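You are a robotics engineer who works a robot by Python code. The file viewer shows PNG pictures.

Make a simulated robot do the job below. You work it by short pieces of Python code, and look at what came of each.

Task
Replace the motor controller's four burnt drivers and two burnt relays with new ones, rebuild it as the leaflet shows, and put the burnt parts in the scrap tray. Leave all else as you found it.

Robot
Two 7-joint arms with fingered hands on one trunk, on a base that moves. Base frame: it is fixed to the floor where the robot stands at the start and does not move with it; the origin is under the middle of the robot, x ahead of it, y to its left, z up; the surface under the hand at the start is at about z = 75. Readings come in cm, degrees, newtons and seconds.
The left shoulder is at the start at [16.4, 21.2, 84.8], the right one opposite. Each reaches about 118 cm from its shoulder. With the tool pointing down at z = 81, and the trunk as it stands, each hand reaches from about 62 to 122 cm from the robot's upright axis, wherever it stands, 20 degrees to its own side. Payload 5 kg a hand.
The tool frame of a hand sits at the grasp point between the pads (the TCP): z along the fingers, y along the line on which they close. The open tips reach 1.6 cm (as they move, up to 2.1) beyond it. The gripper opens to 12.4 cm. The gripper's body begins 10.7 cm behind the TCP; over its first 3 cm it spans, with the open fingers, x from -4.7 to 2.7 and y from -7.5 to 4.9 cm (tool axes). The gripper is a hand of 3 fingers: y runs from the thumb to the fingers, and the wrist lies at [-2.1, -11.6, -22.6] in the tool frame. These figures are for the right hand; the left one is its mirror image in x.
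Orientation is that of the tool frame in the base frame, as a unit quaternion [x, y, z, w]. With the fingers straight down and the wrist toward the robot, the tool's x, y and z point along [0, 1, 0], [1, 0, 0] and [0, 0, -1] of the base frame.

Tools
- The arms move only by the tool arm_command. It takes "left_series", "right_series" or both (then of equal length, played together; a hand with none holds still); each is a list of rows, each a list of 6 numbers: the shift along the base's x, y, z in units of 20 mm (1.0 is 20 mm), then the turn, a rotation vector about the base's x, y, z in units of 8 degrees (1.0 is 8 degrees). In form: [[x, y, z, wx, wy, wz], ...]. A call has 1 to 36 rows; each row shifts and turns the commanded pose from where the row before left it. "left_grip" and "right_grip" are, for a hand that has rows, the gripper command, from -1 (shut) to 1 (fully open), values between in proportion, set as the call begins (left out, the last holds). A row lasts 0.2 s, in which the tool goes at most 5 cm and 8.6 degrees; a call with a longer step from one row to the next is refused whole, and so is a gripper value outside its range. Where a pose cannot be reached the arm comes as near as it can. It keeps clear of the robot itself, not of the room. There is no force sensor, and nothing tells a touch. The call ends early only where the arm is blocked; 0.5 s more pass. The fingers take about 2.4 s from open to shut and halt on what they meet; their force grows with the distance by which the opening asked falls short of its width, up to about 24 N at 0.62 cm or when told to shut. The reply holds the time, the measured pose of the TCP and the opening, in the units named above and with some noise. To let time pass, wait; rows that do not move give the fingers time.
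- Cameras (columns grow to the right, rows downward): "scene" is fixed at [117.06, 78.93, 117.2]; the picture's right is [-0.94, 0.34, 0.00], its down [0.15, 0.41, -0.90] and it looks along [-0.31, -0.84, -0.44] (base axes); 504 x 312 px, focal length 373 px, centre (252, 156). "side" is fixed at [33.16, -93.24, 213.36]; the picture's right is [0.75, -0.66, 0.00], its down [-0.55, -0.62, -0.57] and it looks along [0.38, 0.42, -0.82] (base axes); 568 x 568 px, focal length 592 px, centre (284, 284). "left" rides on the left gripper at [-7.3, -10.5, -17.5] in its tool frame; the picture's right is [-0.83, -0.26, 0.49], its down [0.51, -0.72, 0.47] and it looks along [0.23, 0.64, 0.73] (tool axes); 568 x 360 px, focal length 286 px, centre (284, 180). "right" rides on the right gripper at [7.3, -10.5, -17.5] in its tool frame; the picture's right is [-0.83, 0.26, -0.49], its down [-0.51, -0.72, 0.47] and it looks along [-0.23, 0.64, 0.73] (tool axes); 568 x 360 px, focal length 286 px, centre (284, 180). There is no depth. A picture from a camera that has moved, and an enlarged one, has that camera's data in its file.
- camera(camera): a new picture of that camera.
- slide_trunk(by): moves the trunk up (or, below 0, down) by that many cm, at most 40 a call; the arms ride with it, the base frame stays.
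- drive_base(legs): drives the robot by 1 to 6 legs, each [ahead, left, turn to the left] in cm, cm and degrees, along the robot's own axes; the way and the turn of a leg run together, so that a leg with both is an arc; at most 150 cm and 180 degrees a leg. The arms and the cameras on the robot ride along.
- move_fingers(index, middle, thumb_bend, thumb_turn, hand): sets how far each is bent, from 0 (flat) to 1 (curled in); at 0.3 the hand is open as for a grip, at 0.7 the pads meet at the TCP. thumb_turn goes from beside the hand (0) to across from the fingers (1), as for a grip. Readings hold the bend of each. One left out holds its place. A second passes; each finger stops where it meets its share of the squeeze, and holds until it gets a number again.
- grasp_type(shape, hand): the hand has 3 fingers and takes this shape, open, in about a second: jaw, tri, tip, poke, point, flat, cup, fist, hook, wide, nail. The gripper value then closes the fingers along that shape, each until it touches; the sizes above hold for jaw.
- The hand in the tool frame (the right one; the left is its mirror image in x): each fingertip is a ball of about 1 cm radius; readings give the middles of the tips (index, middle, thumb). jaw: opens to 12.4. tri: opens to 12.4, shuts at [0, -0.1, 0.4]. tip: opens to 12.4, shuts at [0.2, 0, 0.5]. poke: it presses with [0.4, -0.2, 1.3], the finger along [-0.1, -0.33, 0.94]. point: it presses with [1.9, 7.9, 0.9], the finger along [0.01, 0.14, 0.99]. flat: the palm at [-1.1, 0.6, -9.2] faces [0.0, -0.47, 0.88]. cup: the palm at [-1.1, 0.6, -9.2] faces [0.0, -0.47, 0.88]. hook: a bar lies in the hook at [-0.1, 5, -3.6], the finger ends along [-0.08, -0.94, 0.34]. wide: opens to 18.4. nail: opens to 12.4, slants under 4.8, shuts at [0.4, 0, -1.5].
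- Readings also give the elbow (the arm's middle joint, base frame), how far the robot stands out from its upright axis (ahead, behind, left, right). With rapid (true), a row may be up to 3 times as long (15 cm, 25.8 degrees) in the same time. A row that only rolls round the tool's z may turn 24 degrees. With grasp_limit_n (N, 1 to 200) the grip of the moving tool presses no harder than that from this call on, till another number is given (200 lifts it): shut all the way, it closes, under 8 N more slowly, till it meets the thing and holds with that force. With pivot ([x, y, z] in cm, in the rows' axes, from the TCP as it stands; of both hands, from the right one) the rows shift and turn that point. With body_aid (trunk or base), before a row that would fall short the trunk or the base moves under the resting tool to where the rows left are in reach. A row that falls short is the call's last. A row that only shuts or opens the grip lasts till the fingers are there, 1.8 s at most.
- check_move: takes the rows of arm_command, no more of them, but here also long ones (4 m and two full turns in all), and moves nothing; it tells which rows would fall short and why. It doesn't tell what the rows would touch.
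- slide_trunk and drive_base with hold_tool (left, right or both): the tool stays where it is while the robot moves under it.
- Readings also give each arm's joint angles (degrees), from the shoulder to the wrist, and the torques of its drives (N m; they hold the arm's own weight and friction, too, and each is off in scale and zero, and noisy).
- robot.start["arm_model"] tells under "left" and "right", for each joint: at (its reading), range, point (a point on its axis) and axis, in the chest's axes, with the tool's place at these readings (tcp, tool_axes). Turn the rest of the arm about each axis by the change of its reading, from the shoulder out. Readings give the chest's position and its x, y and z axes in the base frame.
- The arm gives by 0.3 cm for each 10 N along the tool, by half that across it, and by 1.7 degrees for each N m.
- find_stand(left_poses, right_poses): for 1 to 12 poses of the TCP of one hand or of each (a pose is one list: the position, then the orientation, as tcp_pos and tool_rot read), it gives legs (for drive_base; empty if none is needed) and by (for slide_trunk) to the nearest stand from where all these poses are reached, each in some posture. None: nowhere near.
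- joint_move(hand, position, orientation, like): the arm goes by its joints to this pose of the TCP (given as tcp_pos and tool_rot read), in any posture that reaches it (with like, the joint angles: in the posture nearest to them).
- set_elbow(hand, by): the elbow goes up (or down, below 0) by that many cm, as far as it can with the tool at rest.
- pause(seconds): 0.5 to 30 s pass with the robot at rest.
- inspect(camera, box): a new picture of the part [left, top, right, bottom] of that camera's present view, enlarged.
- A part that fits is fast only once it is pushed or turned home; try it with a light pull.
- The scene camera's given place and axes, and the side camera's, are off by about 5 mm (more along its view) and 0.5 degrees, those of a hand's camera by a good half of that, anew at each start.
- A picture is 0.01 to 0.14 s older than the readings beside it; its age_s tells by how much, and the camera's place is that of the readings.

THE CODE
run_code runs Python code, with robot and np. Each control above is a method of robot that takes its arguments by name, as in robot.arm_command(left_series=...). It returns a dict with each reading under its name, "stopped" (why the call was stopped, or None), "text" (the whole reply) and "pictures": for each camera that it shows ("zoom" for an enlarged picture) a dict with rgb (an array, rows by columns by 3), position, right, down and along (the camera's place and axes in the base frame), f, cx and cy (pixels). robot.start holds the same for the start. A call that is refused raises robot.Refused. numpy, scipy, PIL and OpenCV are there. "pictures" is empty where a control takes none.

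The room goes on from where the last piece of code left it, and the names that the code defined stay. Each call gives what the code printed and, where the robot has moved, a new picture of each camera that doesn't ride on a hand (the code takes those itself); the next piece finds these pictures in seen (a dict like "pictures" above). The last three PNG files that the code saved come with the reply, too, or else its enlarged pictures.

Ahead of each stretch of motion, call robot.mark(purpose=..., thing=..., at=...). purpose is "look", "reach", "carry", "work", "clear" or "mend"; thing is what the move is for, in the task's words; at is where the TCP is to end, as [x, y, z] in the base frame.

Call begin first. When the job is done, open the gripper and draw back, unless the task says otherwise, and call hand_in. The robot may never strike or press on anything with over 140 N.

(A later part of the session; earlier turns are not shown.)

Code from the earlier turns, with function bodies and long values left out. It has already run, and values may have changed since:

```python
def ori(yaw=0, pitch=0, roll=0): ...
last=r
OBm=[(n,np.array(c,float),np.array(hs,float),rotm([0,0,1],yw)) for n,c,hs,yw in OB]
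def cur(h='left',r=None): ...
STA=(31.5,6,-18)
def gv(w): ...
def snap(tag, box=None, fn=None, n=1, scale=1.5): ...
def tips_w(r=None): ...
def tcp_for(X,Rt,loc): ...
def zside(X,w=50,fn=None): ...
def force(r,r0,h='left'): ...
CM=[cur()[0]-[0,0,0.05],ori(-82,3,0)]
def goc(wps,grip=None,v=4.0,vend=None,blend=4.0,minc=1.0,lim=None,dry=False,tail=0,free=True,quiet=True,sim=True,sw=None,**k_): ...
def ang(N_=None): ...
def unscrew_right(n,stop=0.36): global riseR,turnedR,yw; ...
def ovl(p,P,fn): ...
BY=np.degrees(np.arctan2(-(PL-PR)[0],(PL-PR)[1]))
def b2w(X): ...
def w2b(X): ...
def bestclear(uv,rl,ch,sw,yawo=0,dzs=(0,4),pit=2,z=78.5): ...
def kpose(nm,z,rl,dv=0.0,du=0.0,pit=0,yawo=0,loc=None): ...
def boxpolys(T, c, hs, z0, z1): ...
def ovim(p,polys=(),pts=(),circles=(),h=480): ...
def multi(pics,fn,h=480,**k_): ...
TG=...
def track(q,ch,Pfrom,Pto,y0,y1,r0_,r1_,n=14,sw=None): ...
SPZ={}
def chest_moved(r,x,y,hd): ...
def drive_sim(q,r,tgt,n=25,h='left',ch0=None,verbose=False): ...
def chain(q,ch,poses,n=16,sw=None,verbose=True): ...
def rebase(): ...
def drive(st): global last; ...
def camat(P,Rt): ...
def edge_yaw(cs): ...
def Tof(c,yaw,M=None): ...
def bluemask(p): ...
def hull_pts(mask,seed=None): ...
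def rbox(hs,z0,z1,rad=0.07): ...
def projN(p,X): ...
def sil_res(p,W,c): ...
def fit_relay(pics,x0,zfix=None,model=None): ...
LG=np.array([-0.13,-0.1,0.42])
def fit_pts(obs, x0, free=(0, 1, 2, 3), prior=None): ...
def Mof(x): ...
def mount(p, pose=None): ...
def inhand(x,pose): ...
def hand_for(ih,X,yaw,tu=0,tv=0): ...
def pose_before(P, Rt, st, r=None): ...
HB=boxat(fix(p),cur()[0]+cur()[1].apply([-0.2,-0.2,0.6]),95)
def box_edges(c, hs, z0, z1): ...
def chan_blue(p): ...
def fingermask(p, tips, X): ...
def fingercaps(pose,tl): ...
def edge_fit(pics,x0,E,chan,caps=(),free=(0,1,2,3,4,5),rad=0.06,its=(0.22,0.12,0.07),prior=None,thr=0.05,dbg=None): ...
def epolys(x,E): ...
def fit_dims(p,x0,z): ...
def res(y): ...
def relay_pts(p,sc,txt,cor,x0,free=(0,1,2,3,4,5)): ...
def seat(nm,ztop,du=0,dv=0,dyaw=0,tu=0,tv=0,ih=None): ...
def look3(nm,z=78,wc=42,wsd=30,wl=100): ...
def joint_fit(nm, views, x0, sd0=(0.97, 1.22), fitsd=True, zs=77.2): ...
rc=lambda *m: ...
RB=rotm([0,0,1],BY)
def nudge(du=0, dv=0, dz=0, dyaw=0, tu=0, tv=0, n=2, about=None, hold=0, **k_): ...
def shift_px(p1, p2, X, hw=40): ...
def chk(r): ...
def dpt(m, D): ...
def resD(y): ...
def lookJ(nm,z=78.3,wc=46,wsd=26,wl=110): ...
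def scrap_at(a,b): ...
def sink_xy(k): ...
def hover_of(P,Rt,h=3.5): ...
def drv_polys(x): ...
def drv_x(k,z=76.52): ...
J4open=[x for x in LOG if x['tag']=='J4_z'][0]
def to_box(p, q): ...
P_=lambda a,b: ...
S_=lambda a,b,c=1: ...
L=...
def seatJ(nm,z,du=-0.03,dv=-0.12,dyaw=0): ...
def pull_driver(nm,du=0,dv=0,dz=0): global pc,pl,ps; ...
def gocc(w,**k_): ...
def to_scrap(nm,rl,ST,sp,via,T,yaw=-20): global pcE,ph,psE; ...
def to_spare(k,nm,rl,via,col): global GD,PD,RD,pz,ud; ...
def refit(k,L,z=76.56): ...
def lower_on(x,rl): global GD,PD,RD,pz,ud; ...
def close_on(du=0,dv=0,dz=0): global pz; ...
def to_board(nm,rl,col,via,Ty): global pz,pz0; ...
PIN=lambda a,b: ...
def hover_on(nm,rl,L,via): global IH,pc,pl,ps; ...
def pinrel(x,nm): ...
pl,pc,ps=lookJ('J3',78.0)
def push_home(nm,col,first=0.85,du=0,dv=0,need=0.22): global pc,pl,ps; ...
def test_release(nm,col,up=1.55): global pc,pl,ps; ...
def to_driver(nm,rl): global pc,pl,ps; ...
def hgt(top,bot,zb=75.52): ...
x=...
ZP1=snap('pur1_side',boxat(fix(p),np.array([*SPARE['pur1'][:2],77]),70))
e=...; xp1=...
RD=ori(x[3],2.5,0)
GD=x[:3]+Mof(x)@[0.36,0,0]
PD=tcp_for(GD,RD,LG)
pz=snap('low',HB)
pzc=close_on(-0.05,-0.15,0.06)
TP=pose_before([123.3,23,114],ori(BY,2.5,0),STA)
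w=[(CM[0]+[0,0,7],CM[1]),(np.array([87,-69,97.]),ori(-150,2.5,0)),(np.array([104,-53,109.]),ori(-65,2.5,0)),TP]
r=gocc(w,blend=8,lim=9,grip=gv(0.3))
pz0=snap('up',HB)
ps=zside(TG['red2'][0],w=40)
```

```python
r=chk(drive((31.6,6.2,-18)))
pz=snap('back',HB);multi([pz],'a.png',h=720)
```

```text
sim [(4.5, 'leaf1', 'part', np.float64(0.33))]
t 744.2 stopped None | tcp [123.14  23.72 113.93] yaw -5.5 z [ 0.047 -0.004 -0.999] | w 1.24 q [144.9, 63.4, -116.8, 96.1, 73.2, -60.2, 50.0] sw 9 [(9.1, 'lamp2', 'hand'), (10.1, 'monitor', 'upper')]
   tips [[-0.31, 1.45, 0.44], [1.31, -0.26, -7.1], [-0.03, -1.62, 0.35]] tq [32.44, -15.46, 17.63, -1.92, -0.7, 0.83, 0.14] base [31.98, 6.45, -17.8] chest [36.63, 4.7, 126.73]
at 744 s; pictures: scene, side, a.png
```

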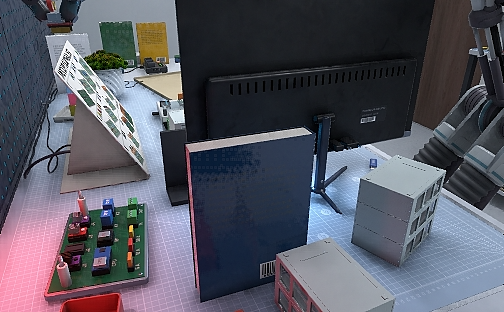

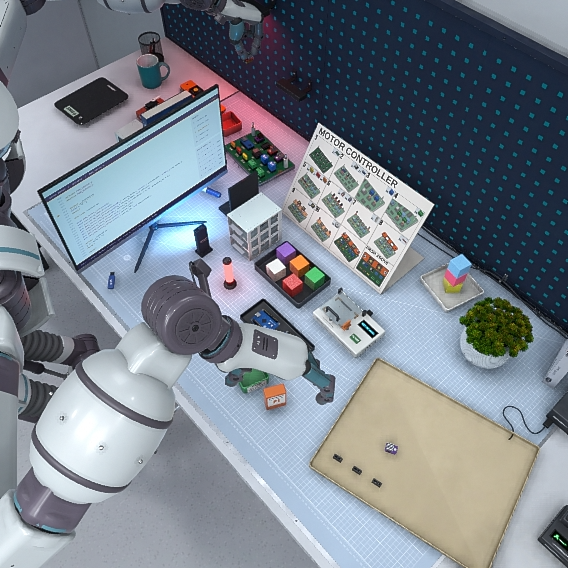

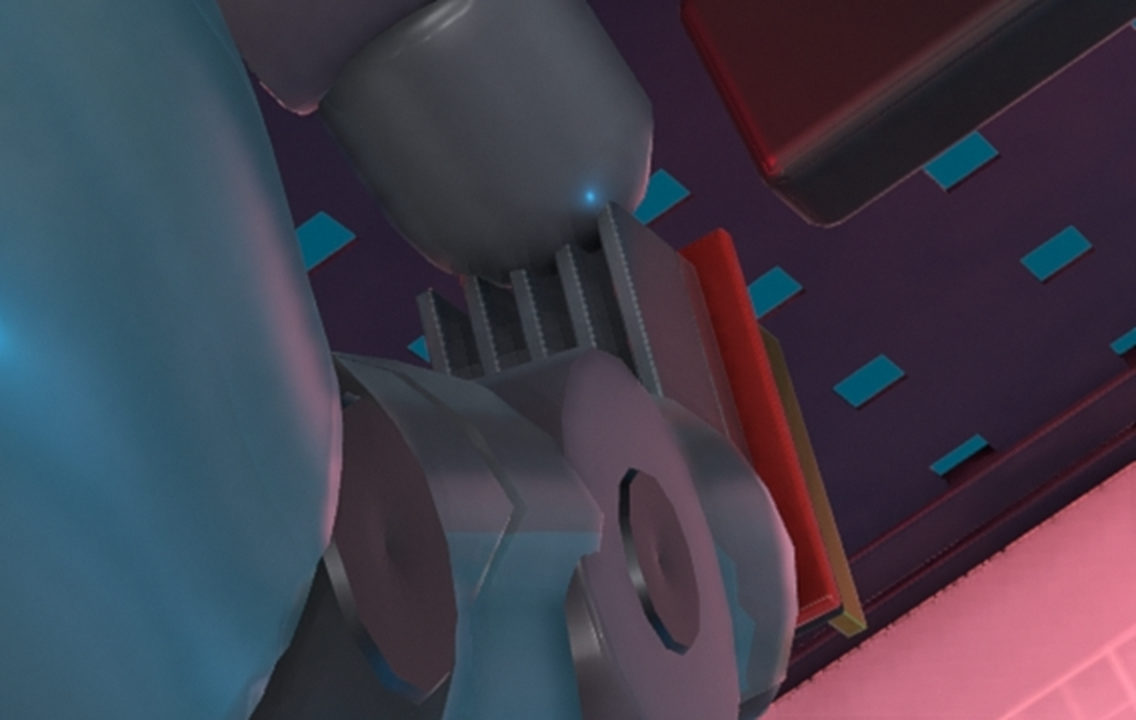

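```python
import inspect as _i
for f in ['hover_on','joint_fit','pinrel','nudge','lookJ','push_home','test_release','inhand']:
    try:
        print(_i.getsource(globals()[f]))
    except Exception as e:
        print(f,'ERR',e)
print(type(L), L)
print(cur())
```

```text
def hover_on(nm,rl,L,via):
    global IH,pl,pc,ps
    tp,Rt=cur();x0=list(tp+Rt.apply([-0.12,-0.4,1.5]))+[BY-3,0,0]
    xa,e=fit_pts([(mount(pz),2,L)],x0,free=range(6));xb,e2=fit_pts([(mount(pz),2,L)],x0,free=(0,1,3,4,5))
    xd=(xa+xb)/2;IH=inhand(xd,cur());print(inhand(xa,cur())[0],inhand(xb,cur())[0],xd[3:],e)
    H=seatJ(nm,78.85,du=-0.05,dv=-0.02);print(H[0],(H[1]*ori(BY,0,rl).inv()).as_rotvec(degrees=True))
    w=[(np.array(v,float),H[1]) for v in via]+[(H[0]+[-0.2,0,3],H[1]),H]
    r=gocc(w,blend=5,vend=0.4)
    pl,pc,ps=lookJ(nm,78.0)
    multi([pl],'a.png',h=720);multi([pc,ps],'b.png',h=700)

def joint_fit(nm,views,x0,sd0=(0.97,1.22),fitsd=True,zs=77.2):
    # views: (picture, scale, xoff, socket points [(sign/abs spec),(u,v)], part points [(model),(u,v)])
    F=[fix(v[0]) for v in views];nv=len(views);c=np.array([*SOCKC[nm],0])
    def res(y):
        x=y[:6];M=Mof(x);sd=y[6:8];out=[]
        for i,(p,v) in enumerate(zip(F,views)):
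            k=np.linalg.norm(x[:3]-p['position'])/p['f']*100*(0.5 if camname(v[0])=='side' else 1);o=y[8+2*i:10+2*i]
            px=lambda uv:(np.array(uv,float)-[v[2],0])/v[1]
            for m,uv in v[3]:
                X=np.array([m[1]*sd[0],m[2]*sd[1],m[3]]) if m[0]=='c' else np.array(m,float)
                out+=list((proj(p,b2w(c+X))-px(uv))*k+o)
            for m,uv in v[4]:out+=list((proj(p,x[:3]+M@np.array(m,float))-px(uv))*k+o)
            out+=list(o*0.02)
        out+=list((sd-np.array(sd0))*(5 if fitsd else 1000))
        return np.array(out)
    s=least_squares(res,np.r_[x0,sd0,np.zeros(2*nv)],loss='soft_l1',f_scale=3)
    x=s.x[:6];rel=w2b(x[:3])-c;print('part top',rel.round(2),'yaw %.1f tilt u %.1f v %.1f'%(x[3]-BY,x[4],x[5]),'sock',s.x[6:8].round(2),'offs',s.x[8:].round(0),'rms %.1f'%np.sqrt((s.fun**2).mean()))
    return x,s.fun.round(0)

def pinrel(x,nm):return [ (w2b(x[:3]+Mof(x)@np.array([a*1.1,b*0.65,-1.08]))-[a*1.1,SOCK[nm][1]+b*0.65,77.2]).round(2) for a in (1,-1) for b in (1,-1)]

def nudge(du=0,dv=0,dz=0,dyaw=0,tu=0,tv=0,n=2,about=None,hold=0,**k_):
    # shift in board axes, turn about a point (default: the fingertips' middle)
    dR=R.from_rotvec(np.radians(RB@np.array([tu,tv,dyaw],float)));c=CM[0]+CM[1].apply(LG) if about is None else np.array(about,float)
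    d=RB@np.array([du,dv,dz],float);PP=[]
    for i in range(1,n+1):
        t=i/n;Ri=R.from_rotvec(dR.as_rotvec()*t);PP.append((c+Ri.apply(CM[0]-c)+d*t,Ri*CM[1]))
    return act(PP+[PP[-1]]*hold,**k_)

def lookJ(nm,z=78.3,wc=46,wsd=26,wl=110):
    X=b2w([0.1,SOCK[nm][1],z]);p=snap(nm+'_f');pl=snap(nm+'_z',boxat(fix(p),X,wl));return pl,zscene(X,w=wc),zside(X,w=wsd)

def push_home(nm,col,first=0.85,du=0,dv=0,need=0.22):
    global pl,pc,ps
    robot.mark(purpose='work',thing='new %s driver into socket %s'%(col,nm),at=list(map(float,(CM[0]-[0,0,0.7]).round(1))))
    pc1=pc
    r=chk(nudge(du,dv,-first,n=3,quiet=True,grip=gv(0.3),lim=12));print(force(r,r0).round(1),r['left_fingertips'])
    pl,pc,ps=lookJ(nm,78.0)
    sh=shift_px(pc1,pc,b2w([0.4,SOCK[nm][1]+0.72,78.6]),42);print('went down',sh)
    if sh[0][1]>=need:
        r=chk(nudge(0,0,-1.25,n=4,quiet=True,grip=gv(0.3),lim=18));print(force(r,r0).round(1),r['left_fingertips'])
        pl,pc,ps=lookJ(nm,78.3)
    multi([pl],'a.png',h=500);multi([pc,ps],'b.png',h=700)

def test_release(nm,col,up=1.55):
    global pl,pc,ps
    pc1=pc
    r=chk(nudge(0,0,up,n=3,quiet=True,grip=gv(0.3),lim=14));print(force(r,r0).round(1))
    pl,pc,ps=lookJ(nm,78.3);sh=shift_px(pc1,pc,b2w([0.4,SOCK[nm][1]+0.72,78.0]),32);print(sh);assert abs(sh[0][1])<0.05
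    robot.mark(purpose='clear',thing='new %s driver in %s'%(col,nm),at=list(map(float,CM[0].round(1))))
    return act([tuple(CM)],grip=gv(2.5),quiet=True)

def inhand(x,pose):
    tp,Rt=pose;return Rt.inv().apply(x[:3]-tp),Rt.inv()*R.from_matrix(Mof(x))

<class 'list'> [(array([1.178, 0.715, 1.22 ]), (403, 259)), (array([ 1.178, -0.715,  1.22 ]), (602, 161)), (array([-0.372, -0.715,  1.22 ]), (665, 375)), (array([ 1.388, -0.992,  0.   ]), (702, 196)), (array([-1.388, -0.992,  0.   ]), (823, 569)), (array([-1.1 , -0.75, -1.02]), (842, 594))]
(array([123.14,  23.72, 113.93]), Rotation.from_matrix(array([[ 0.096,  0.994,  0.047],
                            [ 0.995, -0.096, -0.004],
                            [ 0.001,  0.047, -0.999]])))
at 744 s; pictures: none, as the robot has not moved
```

```python
L=[(S_(1,1),(416,297)),(S_(1,-1),(614,201)),(P_(1,-1),(722,227)),(P_(-1,-1),(838,595)),(PIN(-1,-1),(867,627)),(PIN(1,-1),(778,335))]
print(L)
tp,Rt=cur();x0=list(tp+Rt.apply([-0.12,-0.4,1.5]))+[BY-3,0,0]
xa,e=fit_pts([(mount(pz),2,L)],x0,free=range(6));xb,e2=fit_pts([(mount(pz),2,L)],x0,free=(0,1,3,4,5))
print(xa,xb,e,e2,inhand(xa,cur())[0],inhand(xb,cur())[0])
assert np.abs(np.array(e)).max()<15
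H_=None
robot.mark(purpose='carry',thing='new red driver to socket J2',at=list(map(float,b2w([0,1.87,80.4]).round(1))))
hover_on('J2',0,L,[(124.2,23.3,100),(125.7,23.3,88.5)])
```

```text
[(array([1.178, 0.715, 1.22 ]), (416, 297)), (array([ 1.178, -0.715,  1.22 ]), (614, 201)), (array([ 1.388, -0.992,  0.   ]), (722, 227)), (array([-1.388, -0.992,  0.   ]), (838, 595)), (array([-1.1 , -0.75, -1.08]), (867, 627)), (array([ 1.1 , -0.75, -1.08]), (778, 335))]
[122.744  23.673 112.155  -7.206   0.419  -0.167] [122.579  23.598 112.413  -6.99    0.637   0.076] [ 4. -0. -4. -2.  1. -1.  1.  2.  0. -1. -2.  1.] [ 2. -1. -5. -4.  1. -2.  2.  4.  1.  2. -1.  2.] [-0.086 -0.472  1.755] [-0.176 -0.617  1.49 ]
[-0.086 -0.472  1.755] [-0.176 -0.617  1.49 ] [-7.098  0.528 -0.045] [ 4. -0. -4. -2.  1. -1.  1.  2.  0. -1. -2.  1.]
[128.109  23.119  80.494] [-0.701 -2.565  1.596]
plan 12 rows; min clearance ((2.1, 'lamp1', 'hand'), 9, 0.0) ik err 0.0 q end [ 117.   54. -122.   81.   52.  -35.   71.]
t 747.1 stopped None | tcp [128.1   23.16  80.41] yaw -4.1 z [ 0.048 -0.01  -0.999] | w 1.25 q [116.6, 53.4, -122.0, 80.7, 52.1, -34.8, 70.6] sw 26 [(3.8, 'lamp1', 'hand'), (4.9, 'book', 'fore15')]
   tips [[-0.31, 1.45, 0.44], [1.31, -0.26, -7.1], [-0.03, -1.62, 0.35]] tq [37.18, 0.03, 15.68, -1.51, -0.47, 0.62, 0.14] base [31.98, 6.46, -17.8] chest [36.63, 4.72, 126.77]
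   t 747.1 err [-0.01  0.04 -0.08] [ 0.1 -0.2 -0. ] w 1.25 stopped None sw 26
at 747 s; pictures: scene, side, a.png, b.png
```

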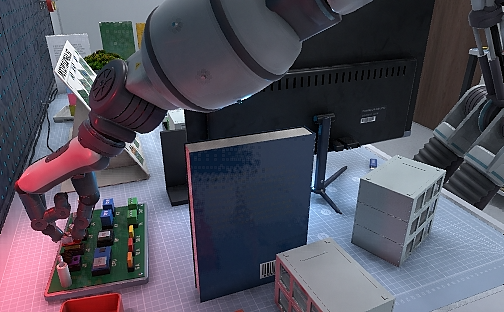

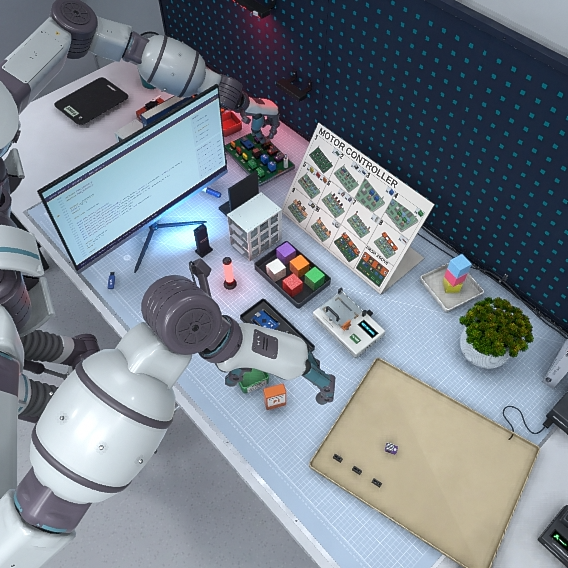

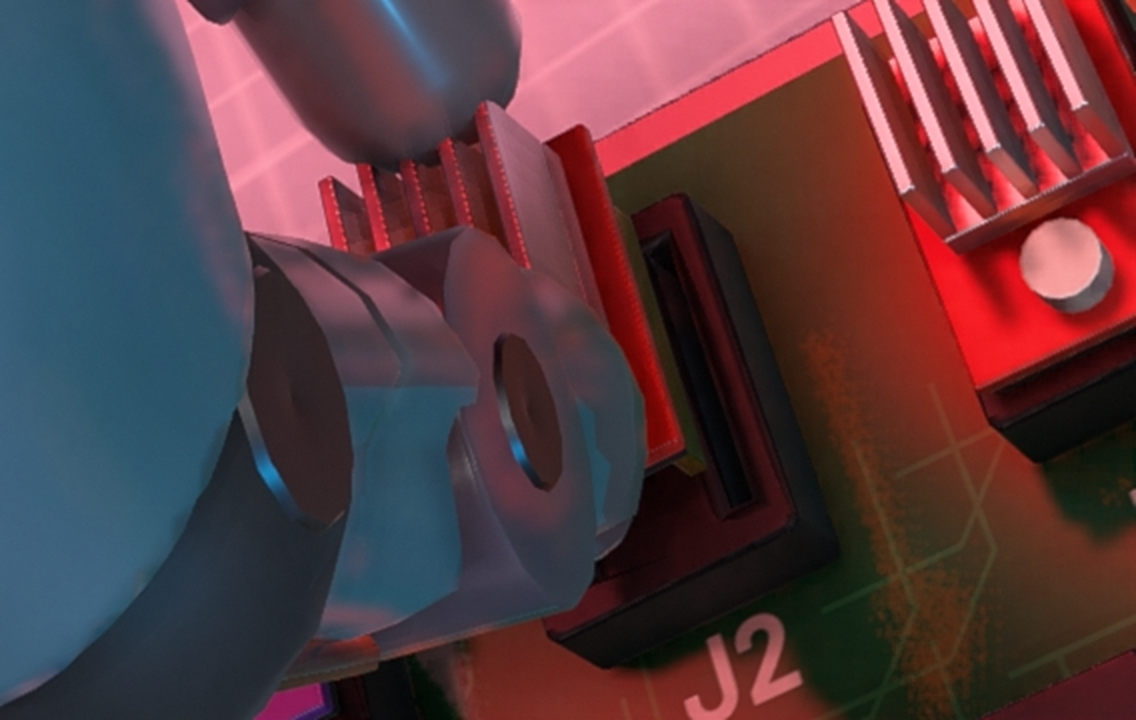

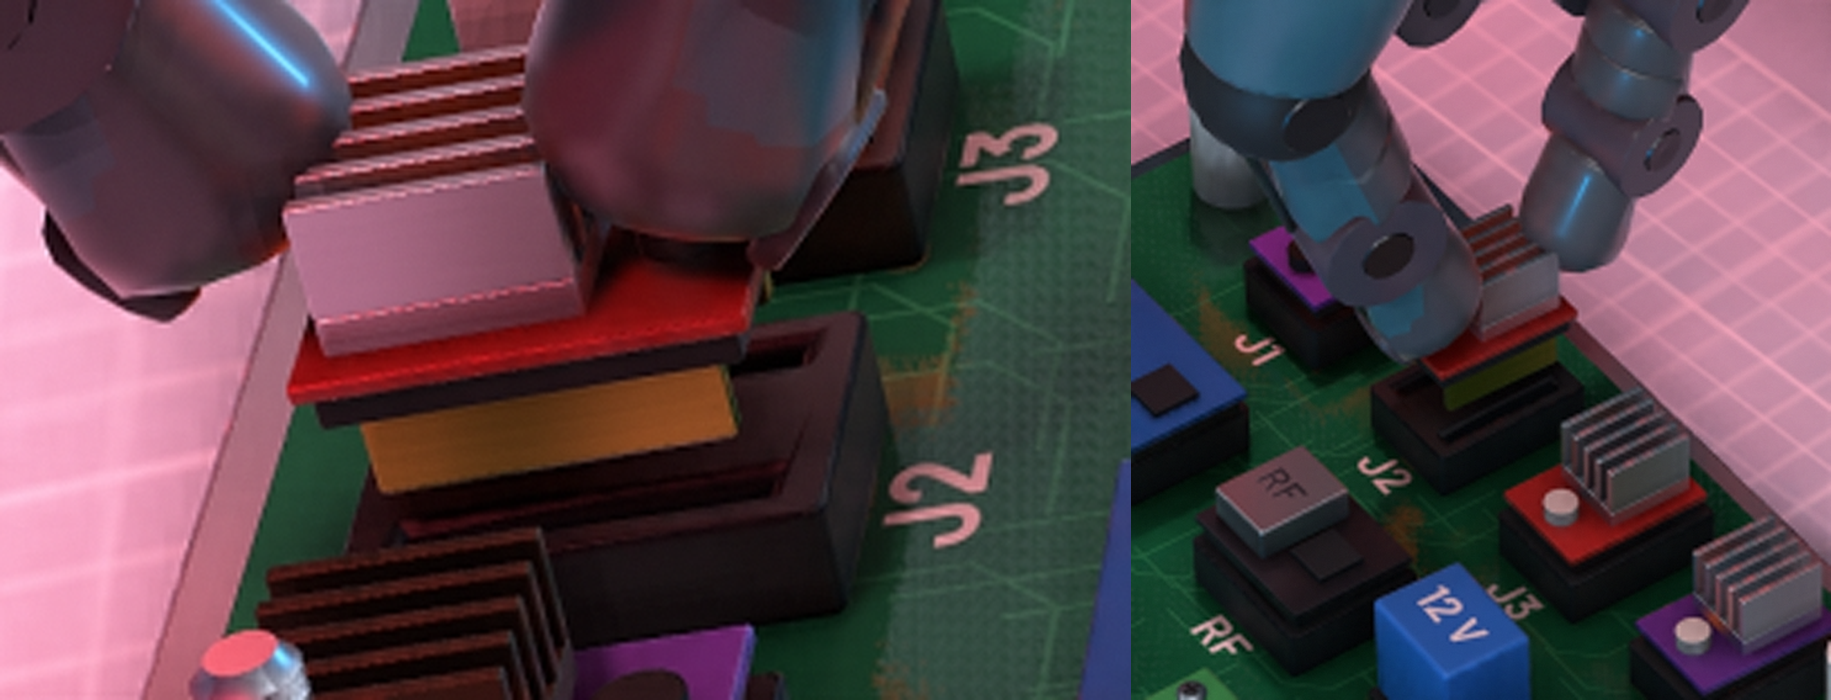

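```python
vs=[(pc,700/312,0,[(('c',-1,-1,77.2),(864,315)),(('c',-1,1,77.2),(826,512)),(('c',-1,1,76.3),(845,610))],
     [(P_(1,1),(289,388)),(P_(-1,1),(748,316)),(S_(1,1),(285,208)),(S_(-1,1),(540,171)),(PIN(1,1),(384,494)),(PIN(-1,1),(738,434))]),
    (ps,700/568,1131,[(('c',-1,1,77.2),(1371,386)),(('c',-1,-1,77.2),(1444,457)),(('c',-1,-1,76.3),(1446,494)),(('c',1,-1,77.2),(1584,386))],
     [(P_(-1,-1),(1433,374)),(P_(1,-1),(1577,310)),(PIN(-1,-1),(1450,410)),(PIN(1,-1),(1557,361)),(S_(1,-1),(1557,253)),(S_(1,1),(1507,205))]),
    (pl,2,0,[(('c',1,-1,77.2),(686,195)),(('c',-1,-1,77.2),(796,524)),(('c',-1,-1,76.3),(836,556)),(('c',-1,1,76.3),(603,667))],
     [(S_(1,1),(320,182)),(S_(1,-1),(487,101)),(P_(1,-1),(584,125)),(P_(-1,-1),(681,440)),(PIN(-1,-1),(705,470))])]
x,e=joint_fit('J2',vs,np.r_[b2w([0,1.87,78.85]),BY,0,0],sd0=(1.47,1.06));print(e);print(pinrel(x,'J2'))
```

```text
part top [ 0.09  0.05 78.78] yaw -0.3 tilt u 0.2 v 1.2 sock [1.45 1.06] offs [ 3.  1. -1. -3.  2.  4.] rms 2.0
[-0. -2. -5. -2. -0.  4.  0.  3. -2.  1.  2.  1.  3. -2. -1. -1.  1. -0.  0.  0. -0. -0. -2. -1. -2.  2. -1. -0.  8.  2.  1.  2. -1.  0. -1. -1.  1. -1.  2.
 -1. -0. -0. -1.  0. -1. -1.  5.  1.  3.  2.  2. -1. -3. -3. -0. -1. -1.  2. -0.  1.  0.  0. -0. -0.]
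[array([0.07, 0.05, 0.48]), array([0.07, 0.05, 0.47]), array([0.07, 0.06, 0.52]), array([0.07, 0.06, 0.52])]
at 747 s; pictures: none, as the robot has not moved
```

```python
r0=last
r=chk(nudge(-0.07,-0.055,-0.36,0.2,tv=-0.7,n=2,about=x[:3],quiet=True,free=True))
print(force(r,r0).round(1))
pl,pc,ps=lookJ('J2',78.0)
multi([pl],'a.png',h=720);multi([pc,ps],'b.png',h=700)
```

```text
t 748.0 err [-0.08  0.11  0.12] [-0.1 -0.1 -0.1] w 1.25 stopped None sw 25
[ 0.3  0.3 -1.2]
at 748 s; pictures: scene, side, a.png, b.png
```

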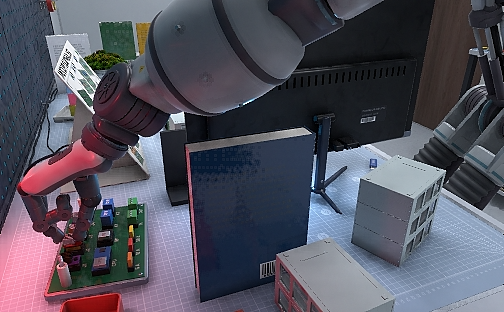

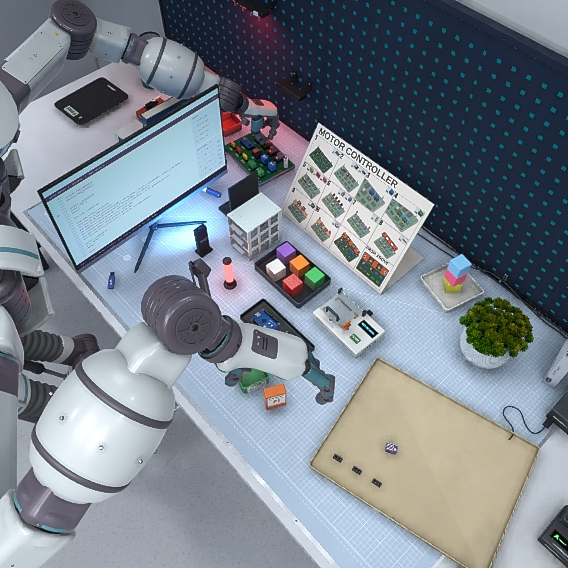

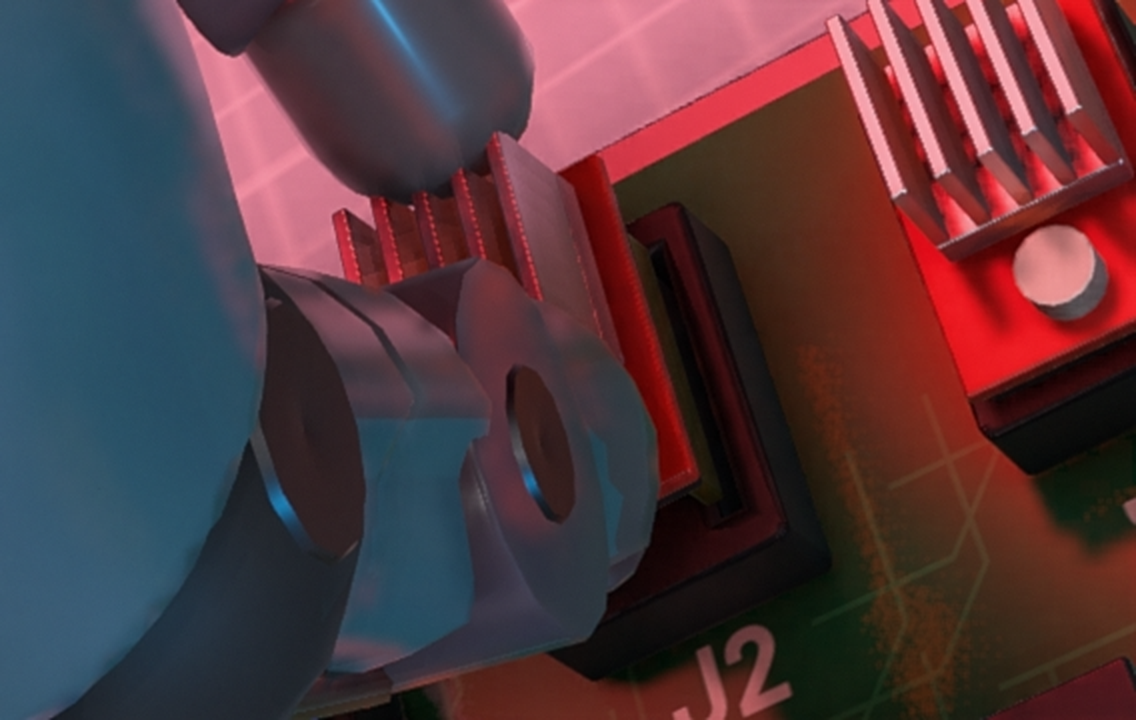

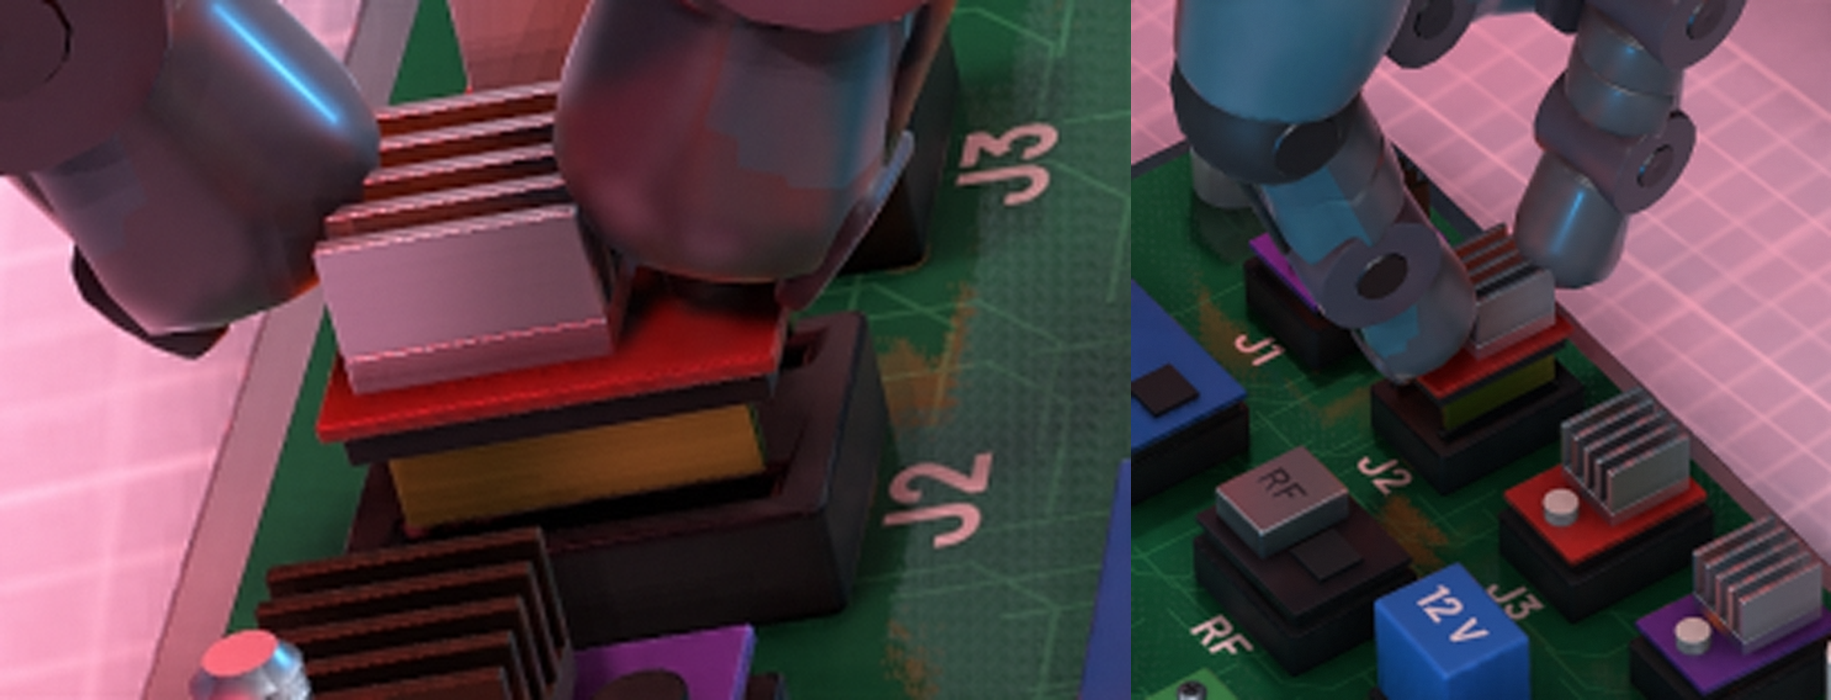

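```python
push_home('J2','red',0.9)
```

```text
t 749.1 err [-0.08 -0.17  0.45] [-0. -0. -0.] w 1.15 stopped None sw 25
[  2.8  -0.2 -10.3] [[-0.31, 1.45, 0.44], [1.31, -0.26, -7.1], [-0.02, -1.58, 0.32]]
went down (array([-0.05,  0.27]), 0.98)
   t 750.3 err [ 0.02 -0.1   1.24] [-0.1 -0.2  0.1] w 1.19 stopped None sw 26
[ -0.1  -0.9 -18. ] [[-0.31, 1.45, 0.44], [1.31, -0.26, -7.1], [0.08, -1.59, 0.31]]
at 750 s; pictures: scene, side, a.png, b.png
```

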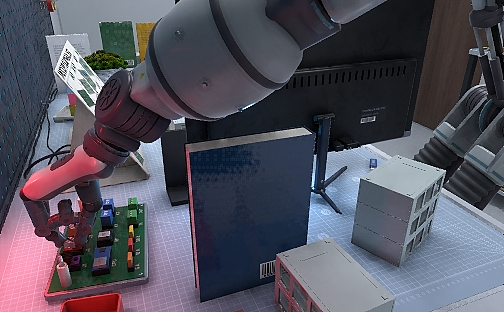

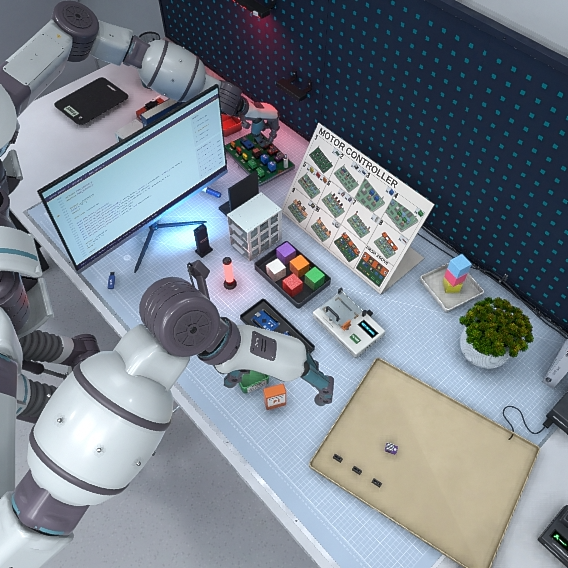

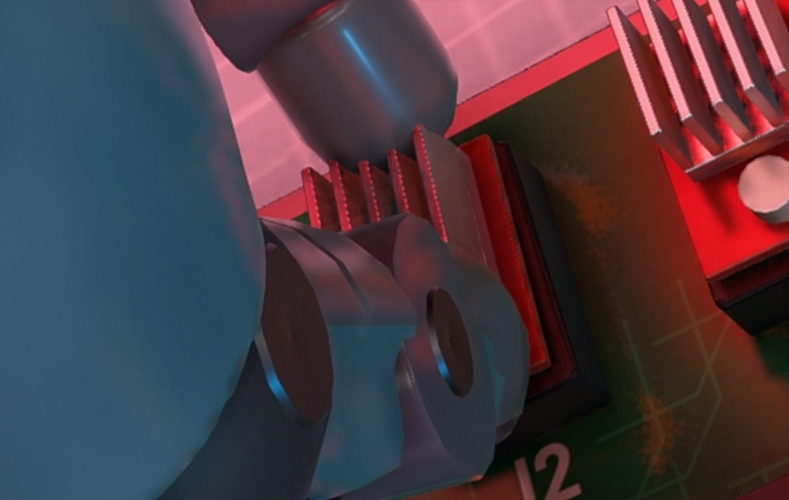

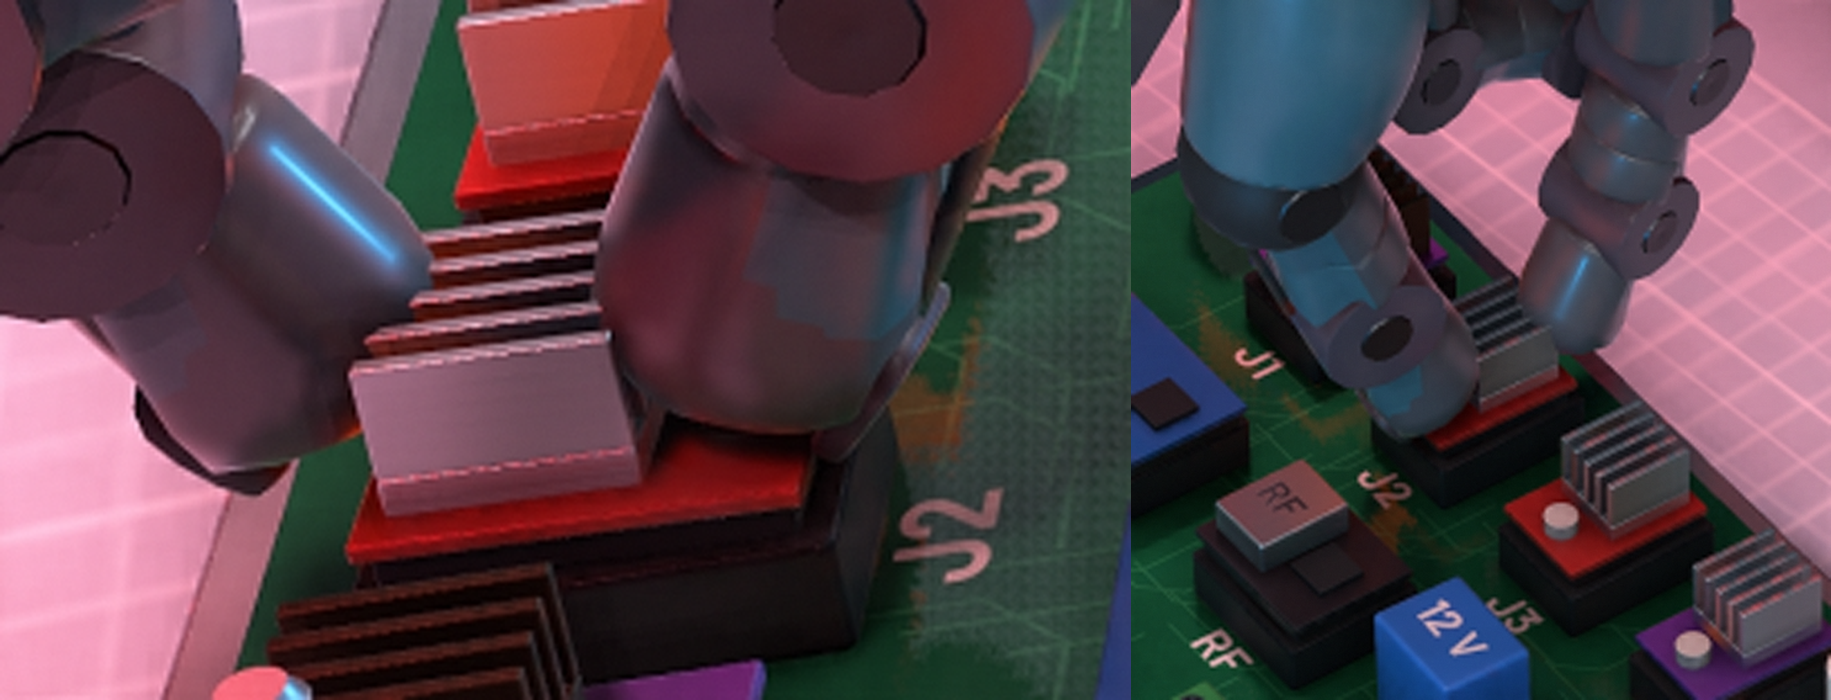

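```python
test_release('J2','red')
```

```text
t 751.3 err [ 0.19  0.   -0.18] [ 0.  -0.1 -0. ] w 1.07 stopped None sw 26
[2.1 1.6 1.6]
(array([0.05, 0.  ]), 0.99)
   t 752.7 err [0.08 0.09 0.08] [ 0.  -0.1 -0.1] w 2.59 stopped None sw 26
at 753 s; pictures: scene, side, 1265_zoom.png, 1266_zoom.png, 1267_zoom.png
```

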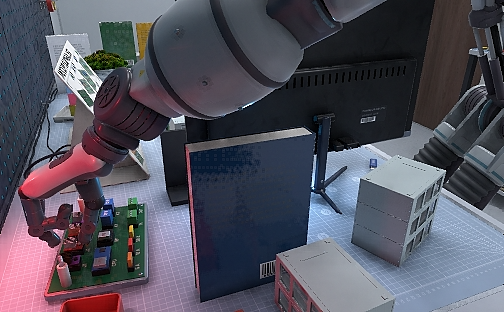

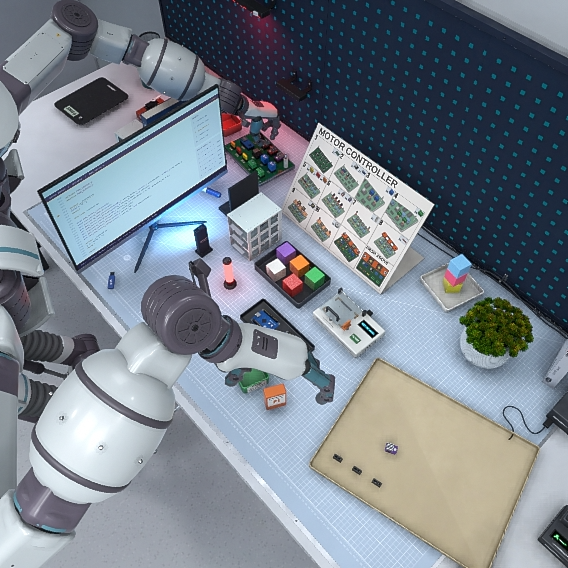

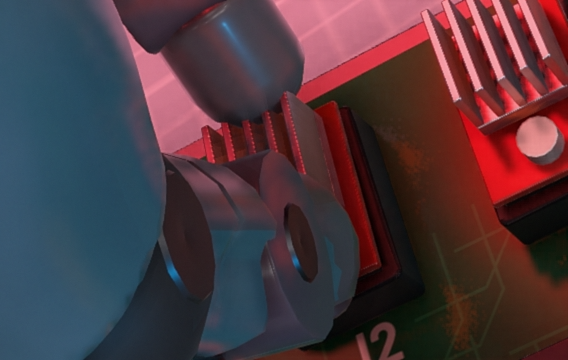

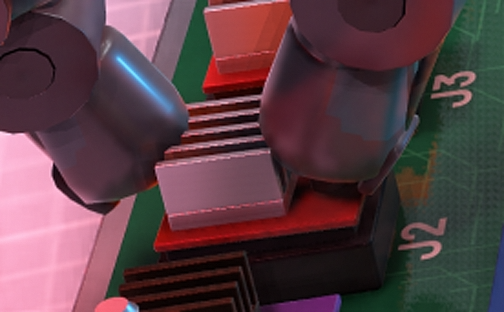

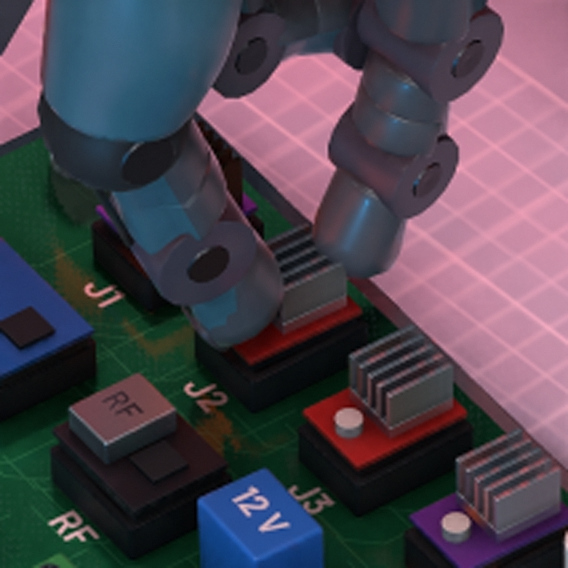

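```python
JP=kpose('J1',78.84,0,du=0.0,dv=0.1,loc=LG)
print(JP[0],CM[0])
w_=[(CM[0]+RB@[0,0.5,1.7],CM[1]),kpose('J1',80.4,0,dv=-0.6,loc=LG),JP]
rows=goc(w_,v=2.0,vend=0.4,blend=1.2,dry=True)
print(robot.check_move(left_series=rows)['text'])
for y in (25,26,27):
    w2=w_+[(JP[0]+[-0.3,0.1,4.0],JP[1]),(np.array([125.7,y,88.5]),JP[1]),(np.array([124.2,y,100]),JP[1]),(np.array([122.8,y,114]),ori(BY,0,0))]
    rows=goc(w2,blend=3,dry=True)
print(OBm)
```

```text
[128.575  26.933  79.26 ] [127.982  23.128  79.551]
plan 5 rows; min clearance ((2.9, 'book', 'fore5'), 5, 0.0) ik err 0.0 q end [ 117.   54. -124.   77.   62.  -31.   60.]
every row is in reach
left fingertips at the last pose, as now bent (base frame): [[130.9, 26.5, 78.8], [128.3, 28.2, 85.2], [126.3, 27.1, 79.0]]
plan 14 rows; min clearance ((1.6, 'lamp1', 'hand'), 4, 0.0) ik err 0.0 q end [ 145.   64. -117.   95.   77.  -62.   47.]
plan 14 rows; min clearance ((1.6, 'lamp1', 'hand'), 4, 0.0) ik err 0.0 q end [ 145.   64. -117.   94.   77.  -62.   46.]
plan 14 rows; min clearance ((1.7, 'lamp1', 'hand'), 4, 0.0) ik err 0.0 q end [ 146.   65. -117.   94.   77.  -62.   45.]
[('monitor', array([79.9, 14.9, 98.5]), array([27.3,  0.6, 16.5]), array([[ 0.998, -0.068,  0.   ],
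       [ 0.068,  0.998,  0.   ],
       [ 0.   ,  0.   ,  1.   ]])), ('bulge', array([79.5, 16.3, 92. ]), array([23.6,  1.3,  9.6]), array([[ 0.998, -0.068,  0.   ],
       [ 0.068,  0.998,  0.   ],
       [ 0.   ,  0.   ,  1.   ]])), ('mstand', array([79., 19., 85.]), array([ 2.,  3., 10.]), array([[ 0.998, -0.068,  0.   ],
       [ 0.068,  0.998,  0.   ],
       [ 0.   ,  0.   ,  1.   ]])), ('book', array([102.3,  37.9,  86.6]), array([ 8.6,  1.6, 11.7]), array([[1., 0., 0.],
       [0., 1., 0.],
       [0., 0., 1.]])), ('bstand', array([105. ,   6.2,  82. ]), array([5.8, 0.6, 7. ]), array([[ 0.999, -0.035,  0.   ],
       [ 0.035,  0.999,  0.   ],
       [ 0.   ,  0.   ,  1.   ]])), ('lamp1', array([138.5,  20.6,  96.5]), array([3.3, 5.6, 2.2]), array([[1., 0., 0.],
       [0., 1., 0.],
       [0., 0., 1.]])), ('lamp2', array([138.3,  39.5, 116. ]), array([3.3, 8. , 2.5]), array([[1., 0., 0.],
       [0., 1., 0.],
       [0., 0., 1.]])), ('wall', array([146.,   0., 120.]), array([  5., 200.,  60.]), array([[1., 0., 0.],
       [0., 1., 0.],
       [0., 0., 1.]])), ('desk', array([98.,  0., 70.]), array([ 44., 200.,   5.]), array([[ 0.999, -0.04 ,  0.   ],
       [ 0.04 ,  0.999,  0.   ],
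       [ 0.   ,  0.   ,  1.   ]])), ('drawersA', array([104.,  -6.,  82.]), array([6. , 7. , 7.5]), array([[1., 0., 0.],
       [0., 1., 0.],
       [0., 0., 1.]])), ('drawersB', array([77. , 37. , 81.5]), array([9. , 8. , 6.5]), array([[1., 0., 0.],
       [0., 1., 0.],
       [0., 0., 1.]])), ('drawersC', array([96. , 48. , 81.5]), array([6. , 8. , 6.5]), array([[1., 0., 0.],
       [0., 1., 0.],
       [0., 0., 1.]])), ('leaf1', array([124., -20.,  90.]), array([ 4., 18., 16.]), array([[1., 0., 0.],
       [0., 1., 0.],
       [0., 0., 1.]])), ('leaf2', array([118., -20.,  83.]), array([ 5., 19.,  9.]), array([[1., 0., 0.],
       [0., 1., 0.],
       [0., 0., 1.]])), ('stick', array([ 83., -10.,  80.]), array([2., 2., 6.]), array([[1., 0., 0.],
       [0., 1., 0.],
       [0., 0., 1.]])), ('plant', array([119.5, -73. ,  82.5]), array([9.3, 9.3, 7.5]), array([[1., 0., 0.],
       [0., 1., 0.],
       [0., 0., 1.]])), ('gbook', array([132., -90.,  88.]), array([ 8. ,  3.5, 13. ]), array([[1., 0., 0.],
       [0., 1., 0.],
       [0., 0., 1.]])), ('bbox', array([ 122., -101.,   77.]), array([6. , 7. , 2.5]), array([[1., 0., 0.],
       [0., 1., 0.],
       [0., 0., 1.]])), ('redbox', array([109.,  57.,  79.]), array([ 7.5, 11. ,  4.5]), array([[1., 0., 0.],
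       [0., 1., 0.],
       [0., 0., 1.]])), ('mug', array([121.,  79.,  81.]), array([7.5, 4.6, 6. ]), array([[1., 0., 0.],
       [0., 1., 0.],
       [0., 0., 1.]])), ('plant_top', array([119.5, -73. ,  84.3]), array([6. , 6. , 9.3]), array([[1., 0., 0.],
       [0., 1., 0.],
       [0., 0., 1.]]))]
at 753 s; pictures: scene, side
```

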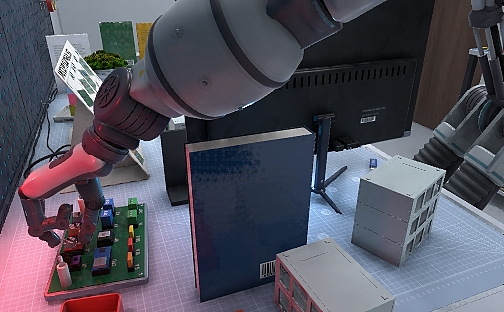

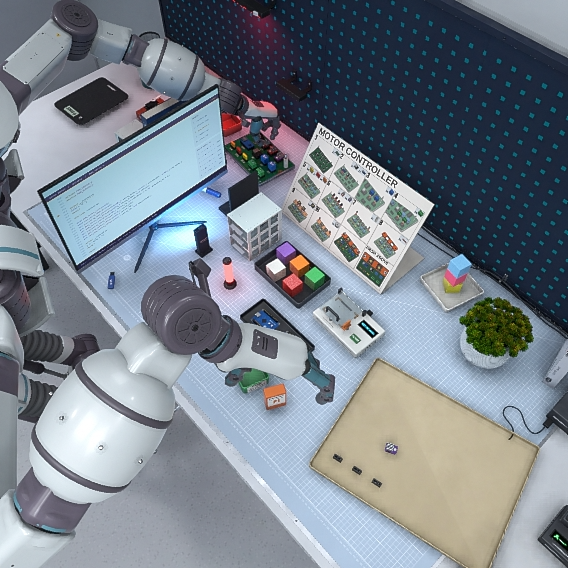

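```python
to_driver('J1',0)
```

```text
plan 5 rows; min clearance ((2.9, 'book', 'fore5'), 5, 0.0) ik err 0.0 q end [ 117.   54. -124.   77.   62.  -31.   60.]
t 754.2 stopped None | tcp [128.74  26.93  79.28] yaw -5.5 z [ 0.003 -0.    -1.   ] | w 2.58 q [114.5, 54.7, -120.3, 76.5, 60.7, -32.5, 58.7] sw 26 [(2.8, 'book', 'fore5'), (3.7, 'lamp1', 'hand')]
   tips [[-0.18, 2.28, 0.48], [1.22, -0.52, -5.71], [-0.01, -2.24, 0.32]] tq [36.04, -0.21, 14.89, -0.9, -0.43, 0.66, 0.22] base [31.98, 6.46, -17.8] chest [36.57, 4.83, 126.83]
   t 754.2 err [ 0.16 -0.    0.02] [-0.  -0.2  0.2] w 2.58 stopped None sw 26
[array([ 2.95,  5.69, 78.81]), array([ 0.12,  7.08, 84.99]), array([-1.57,  5.85, 78.95])]
at 754 s; pictures: scene, side, a.png, b.png
```

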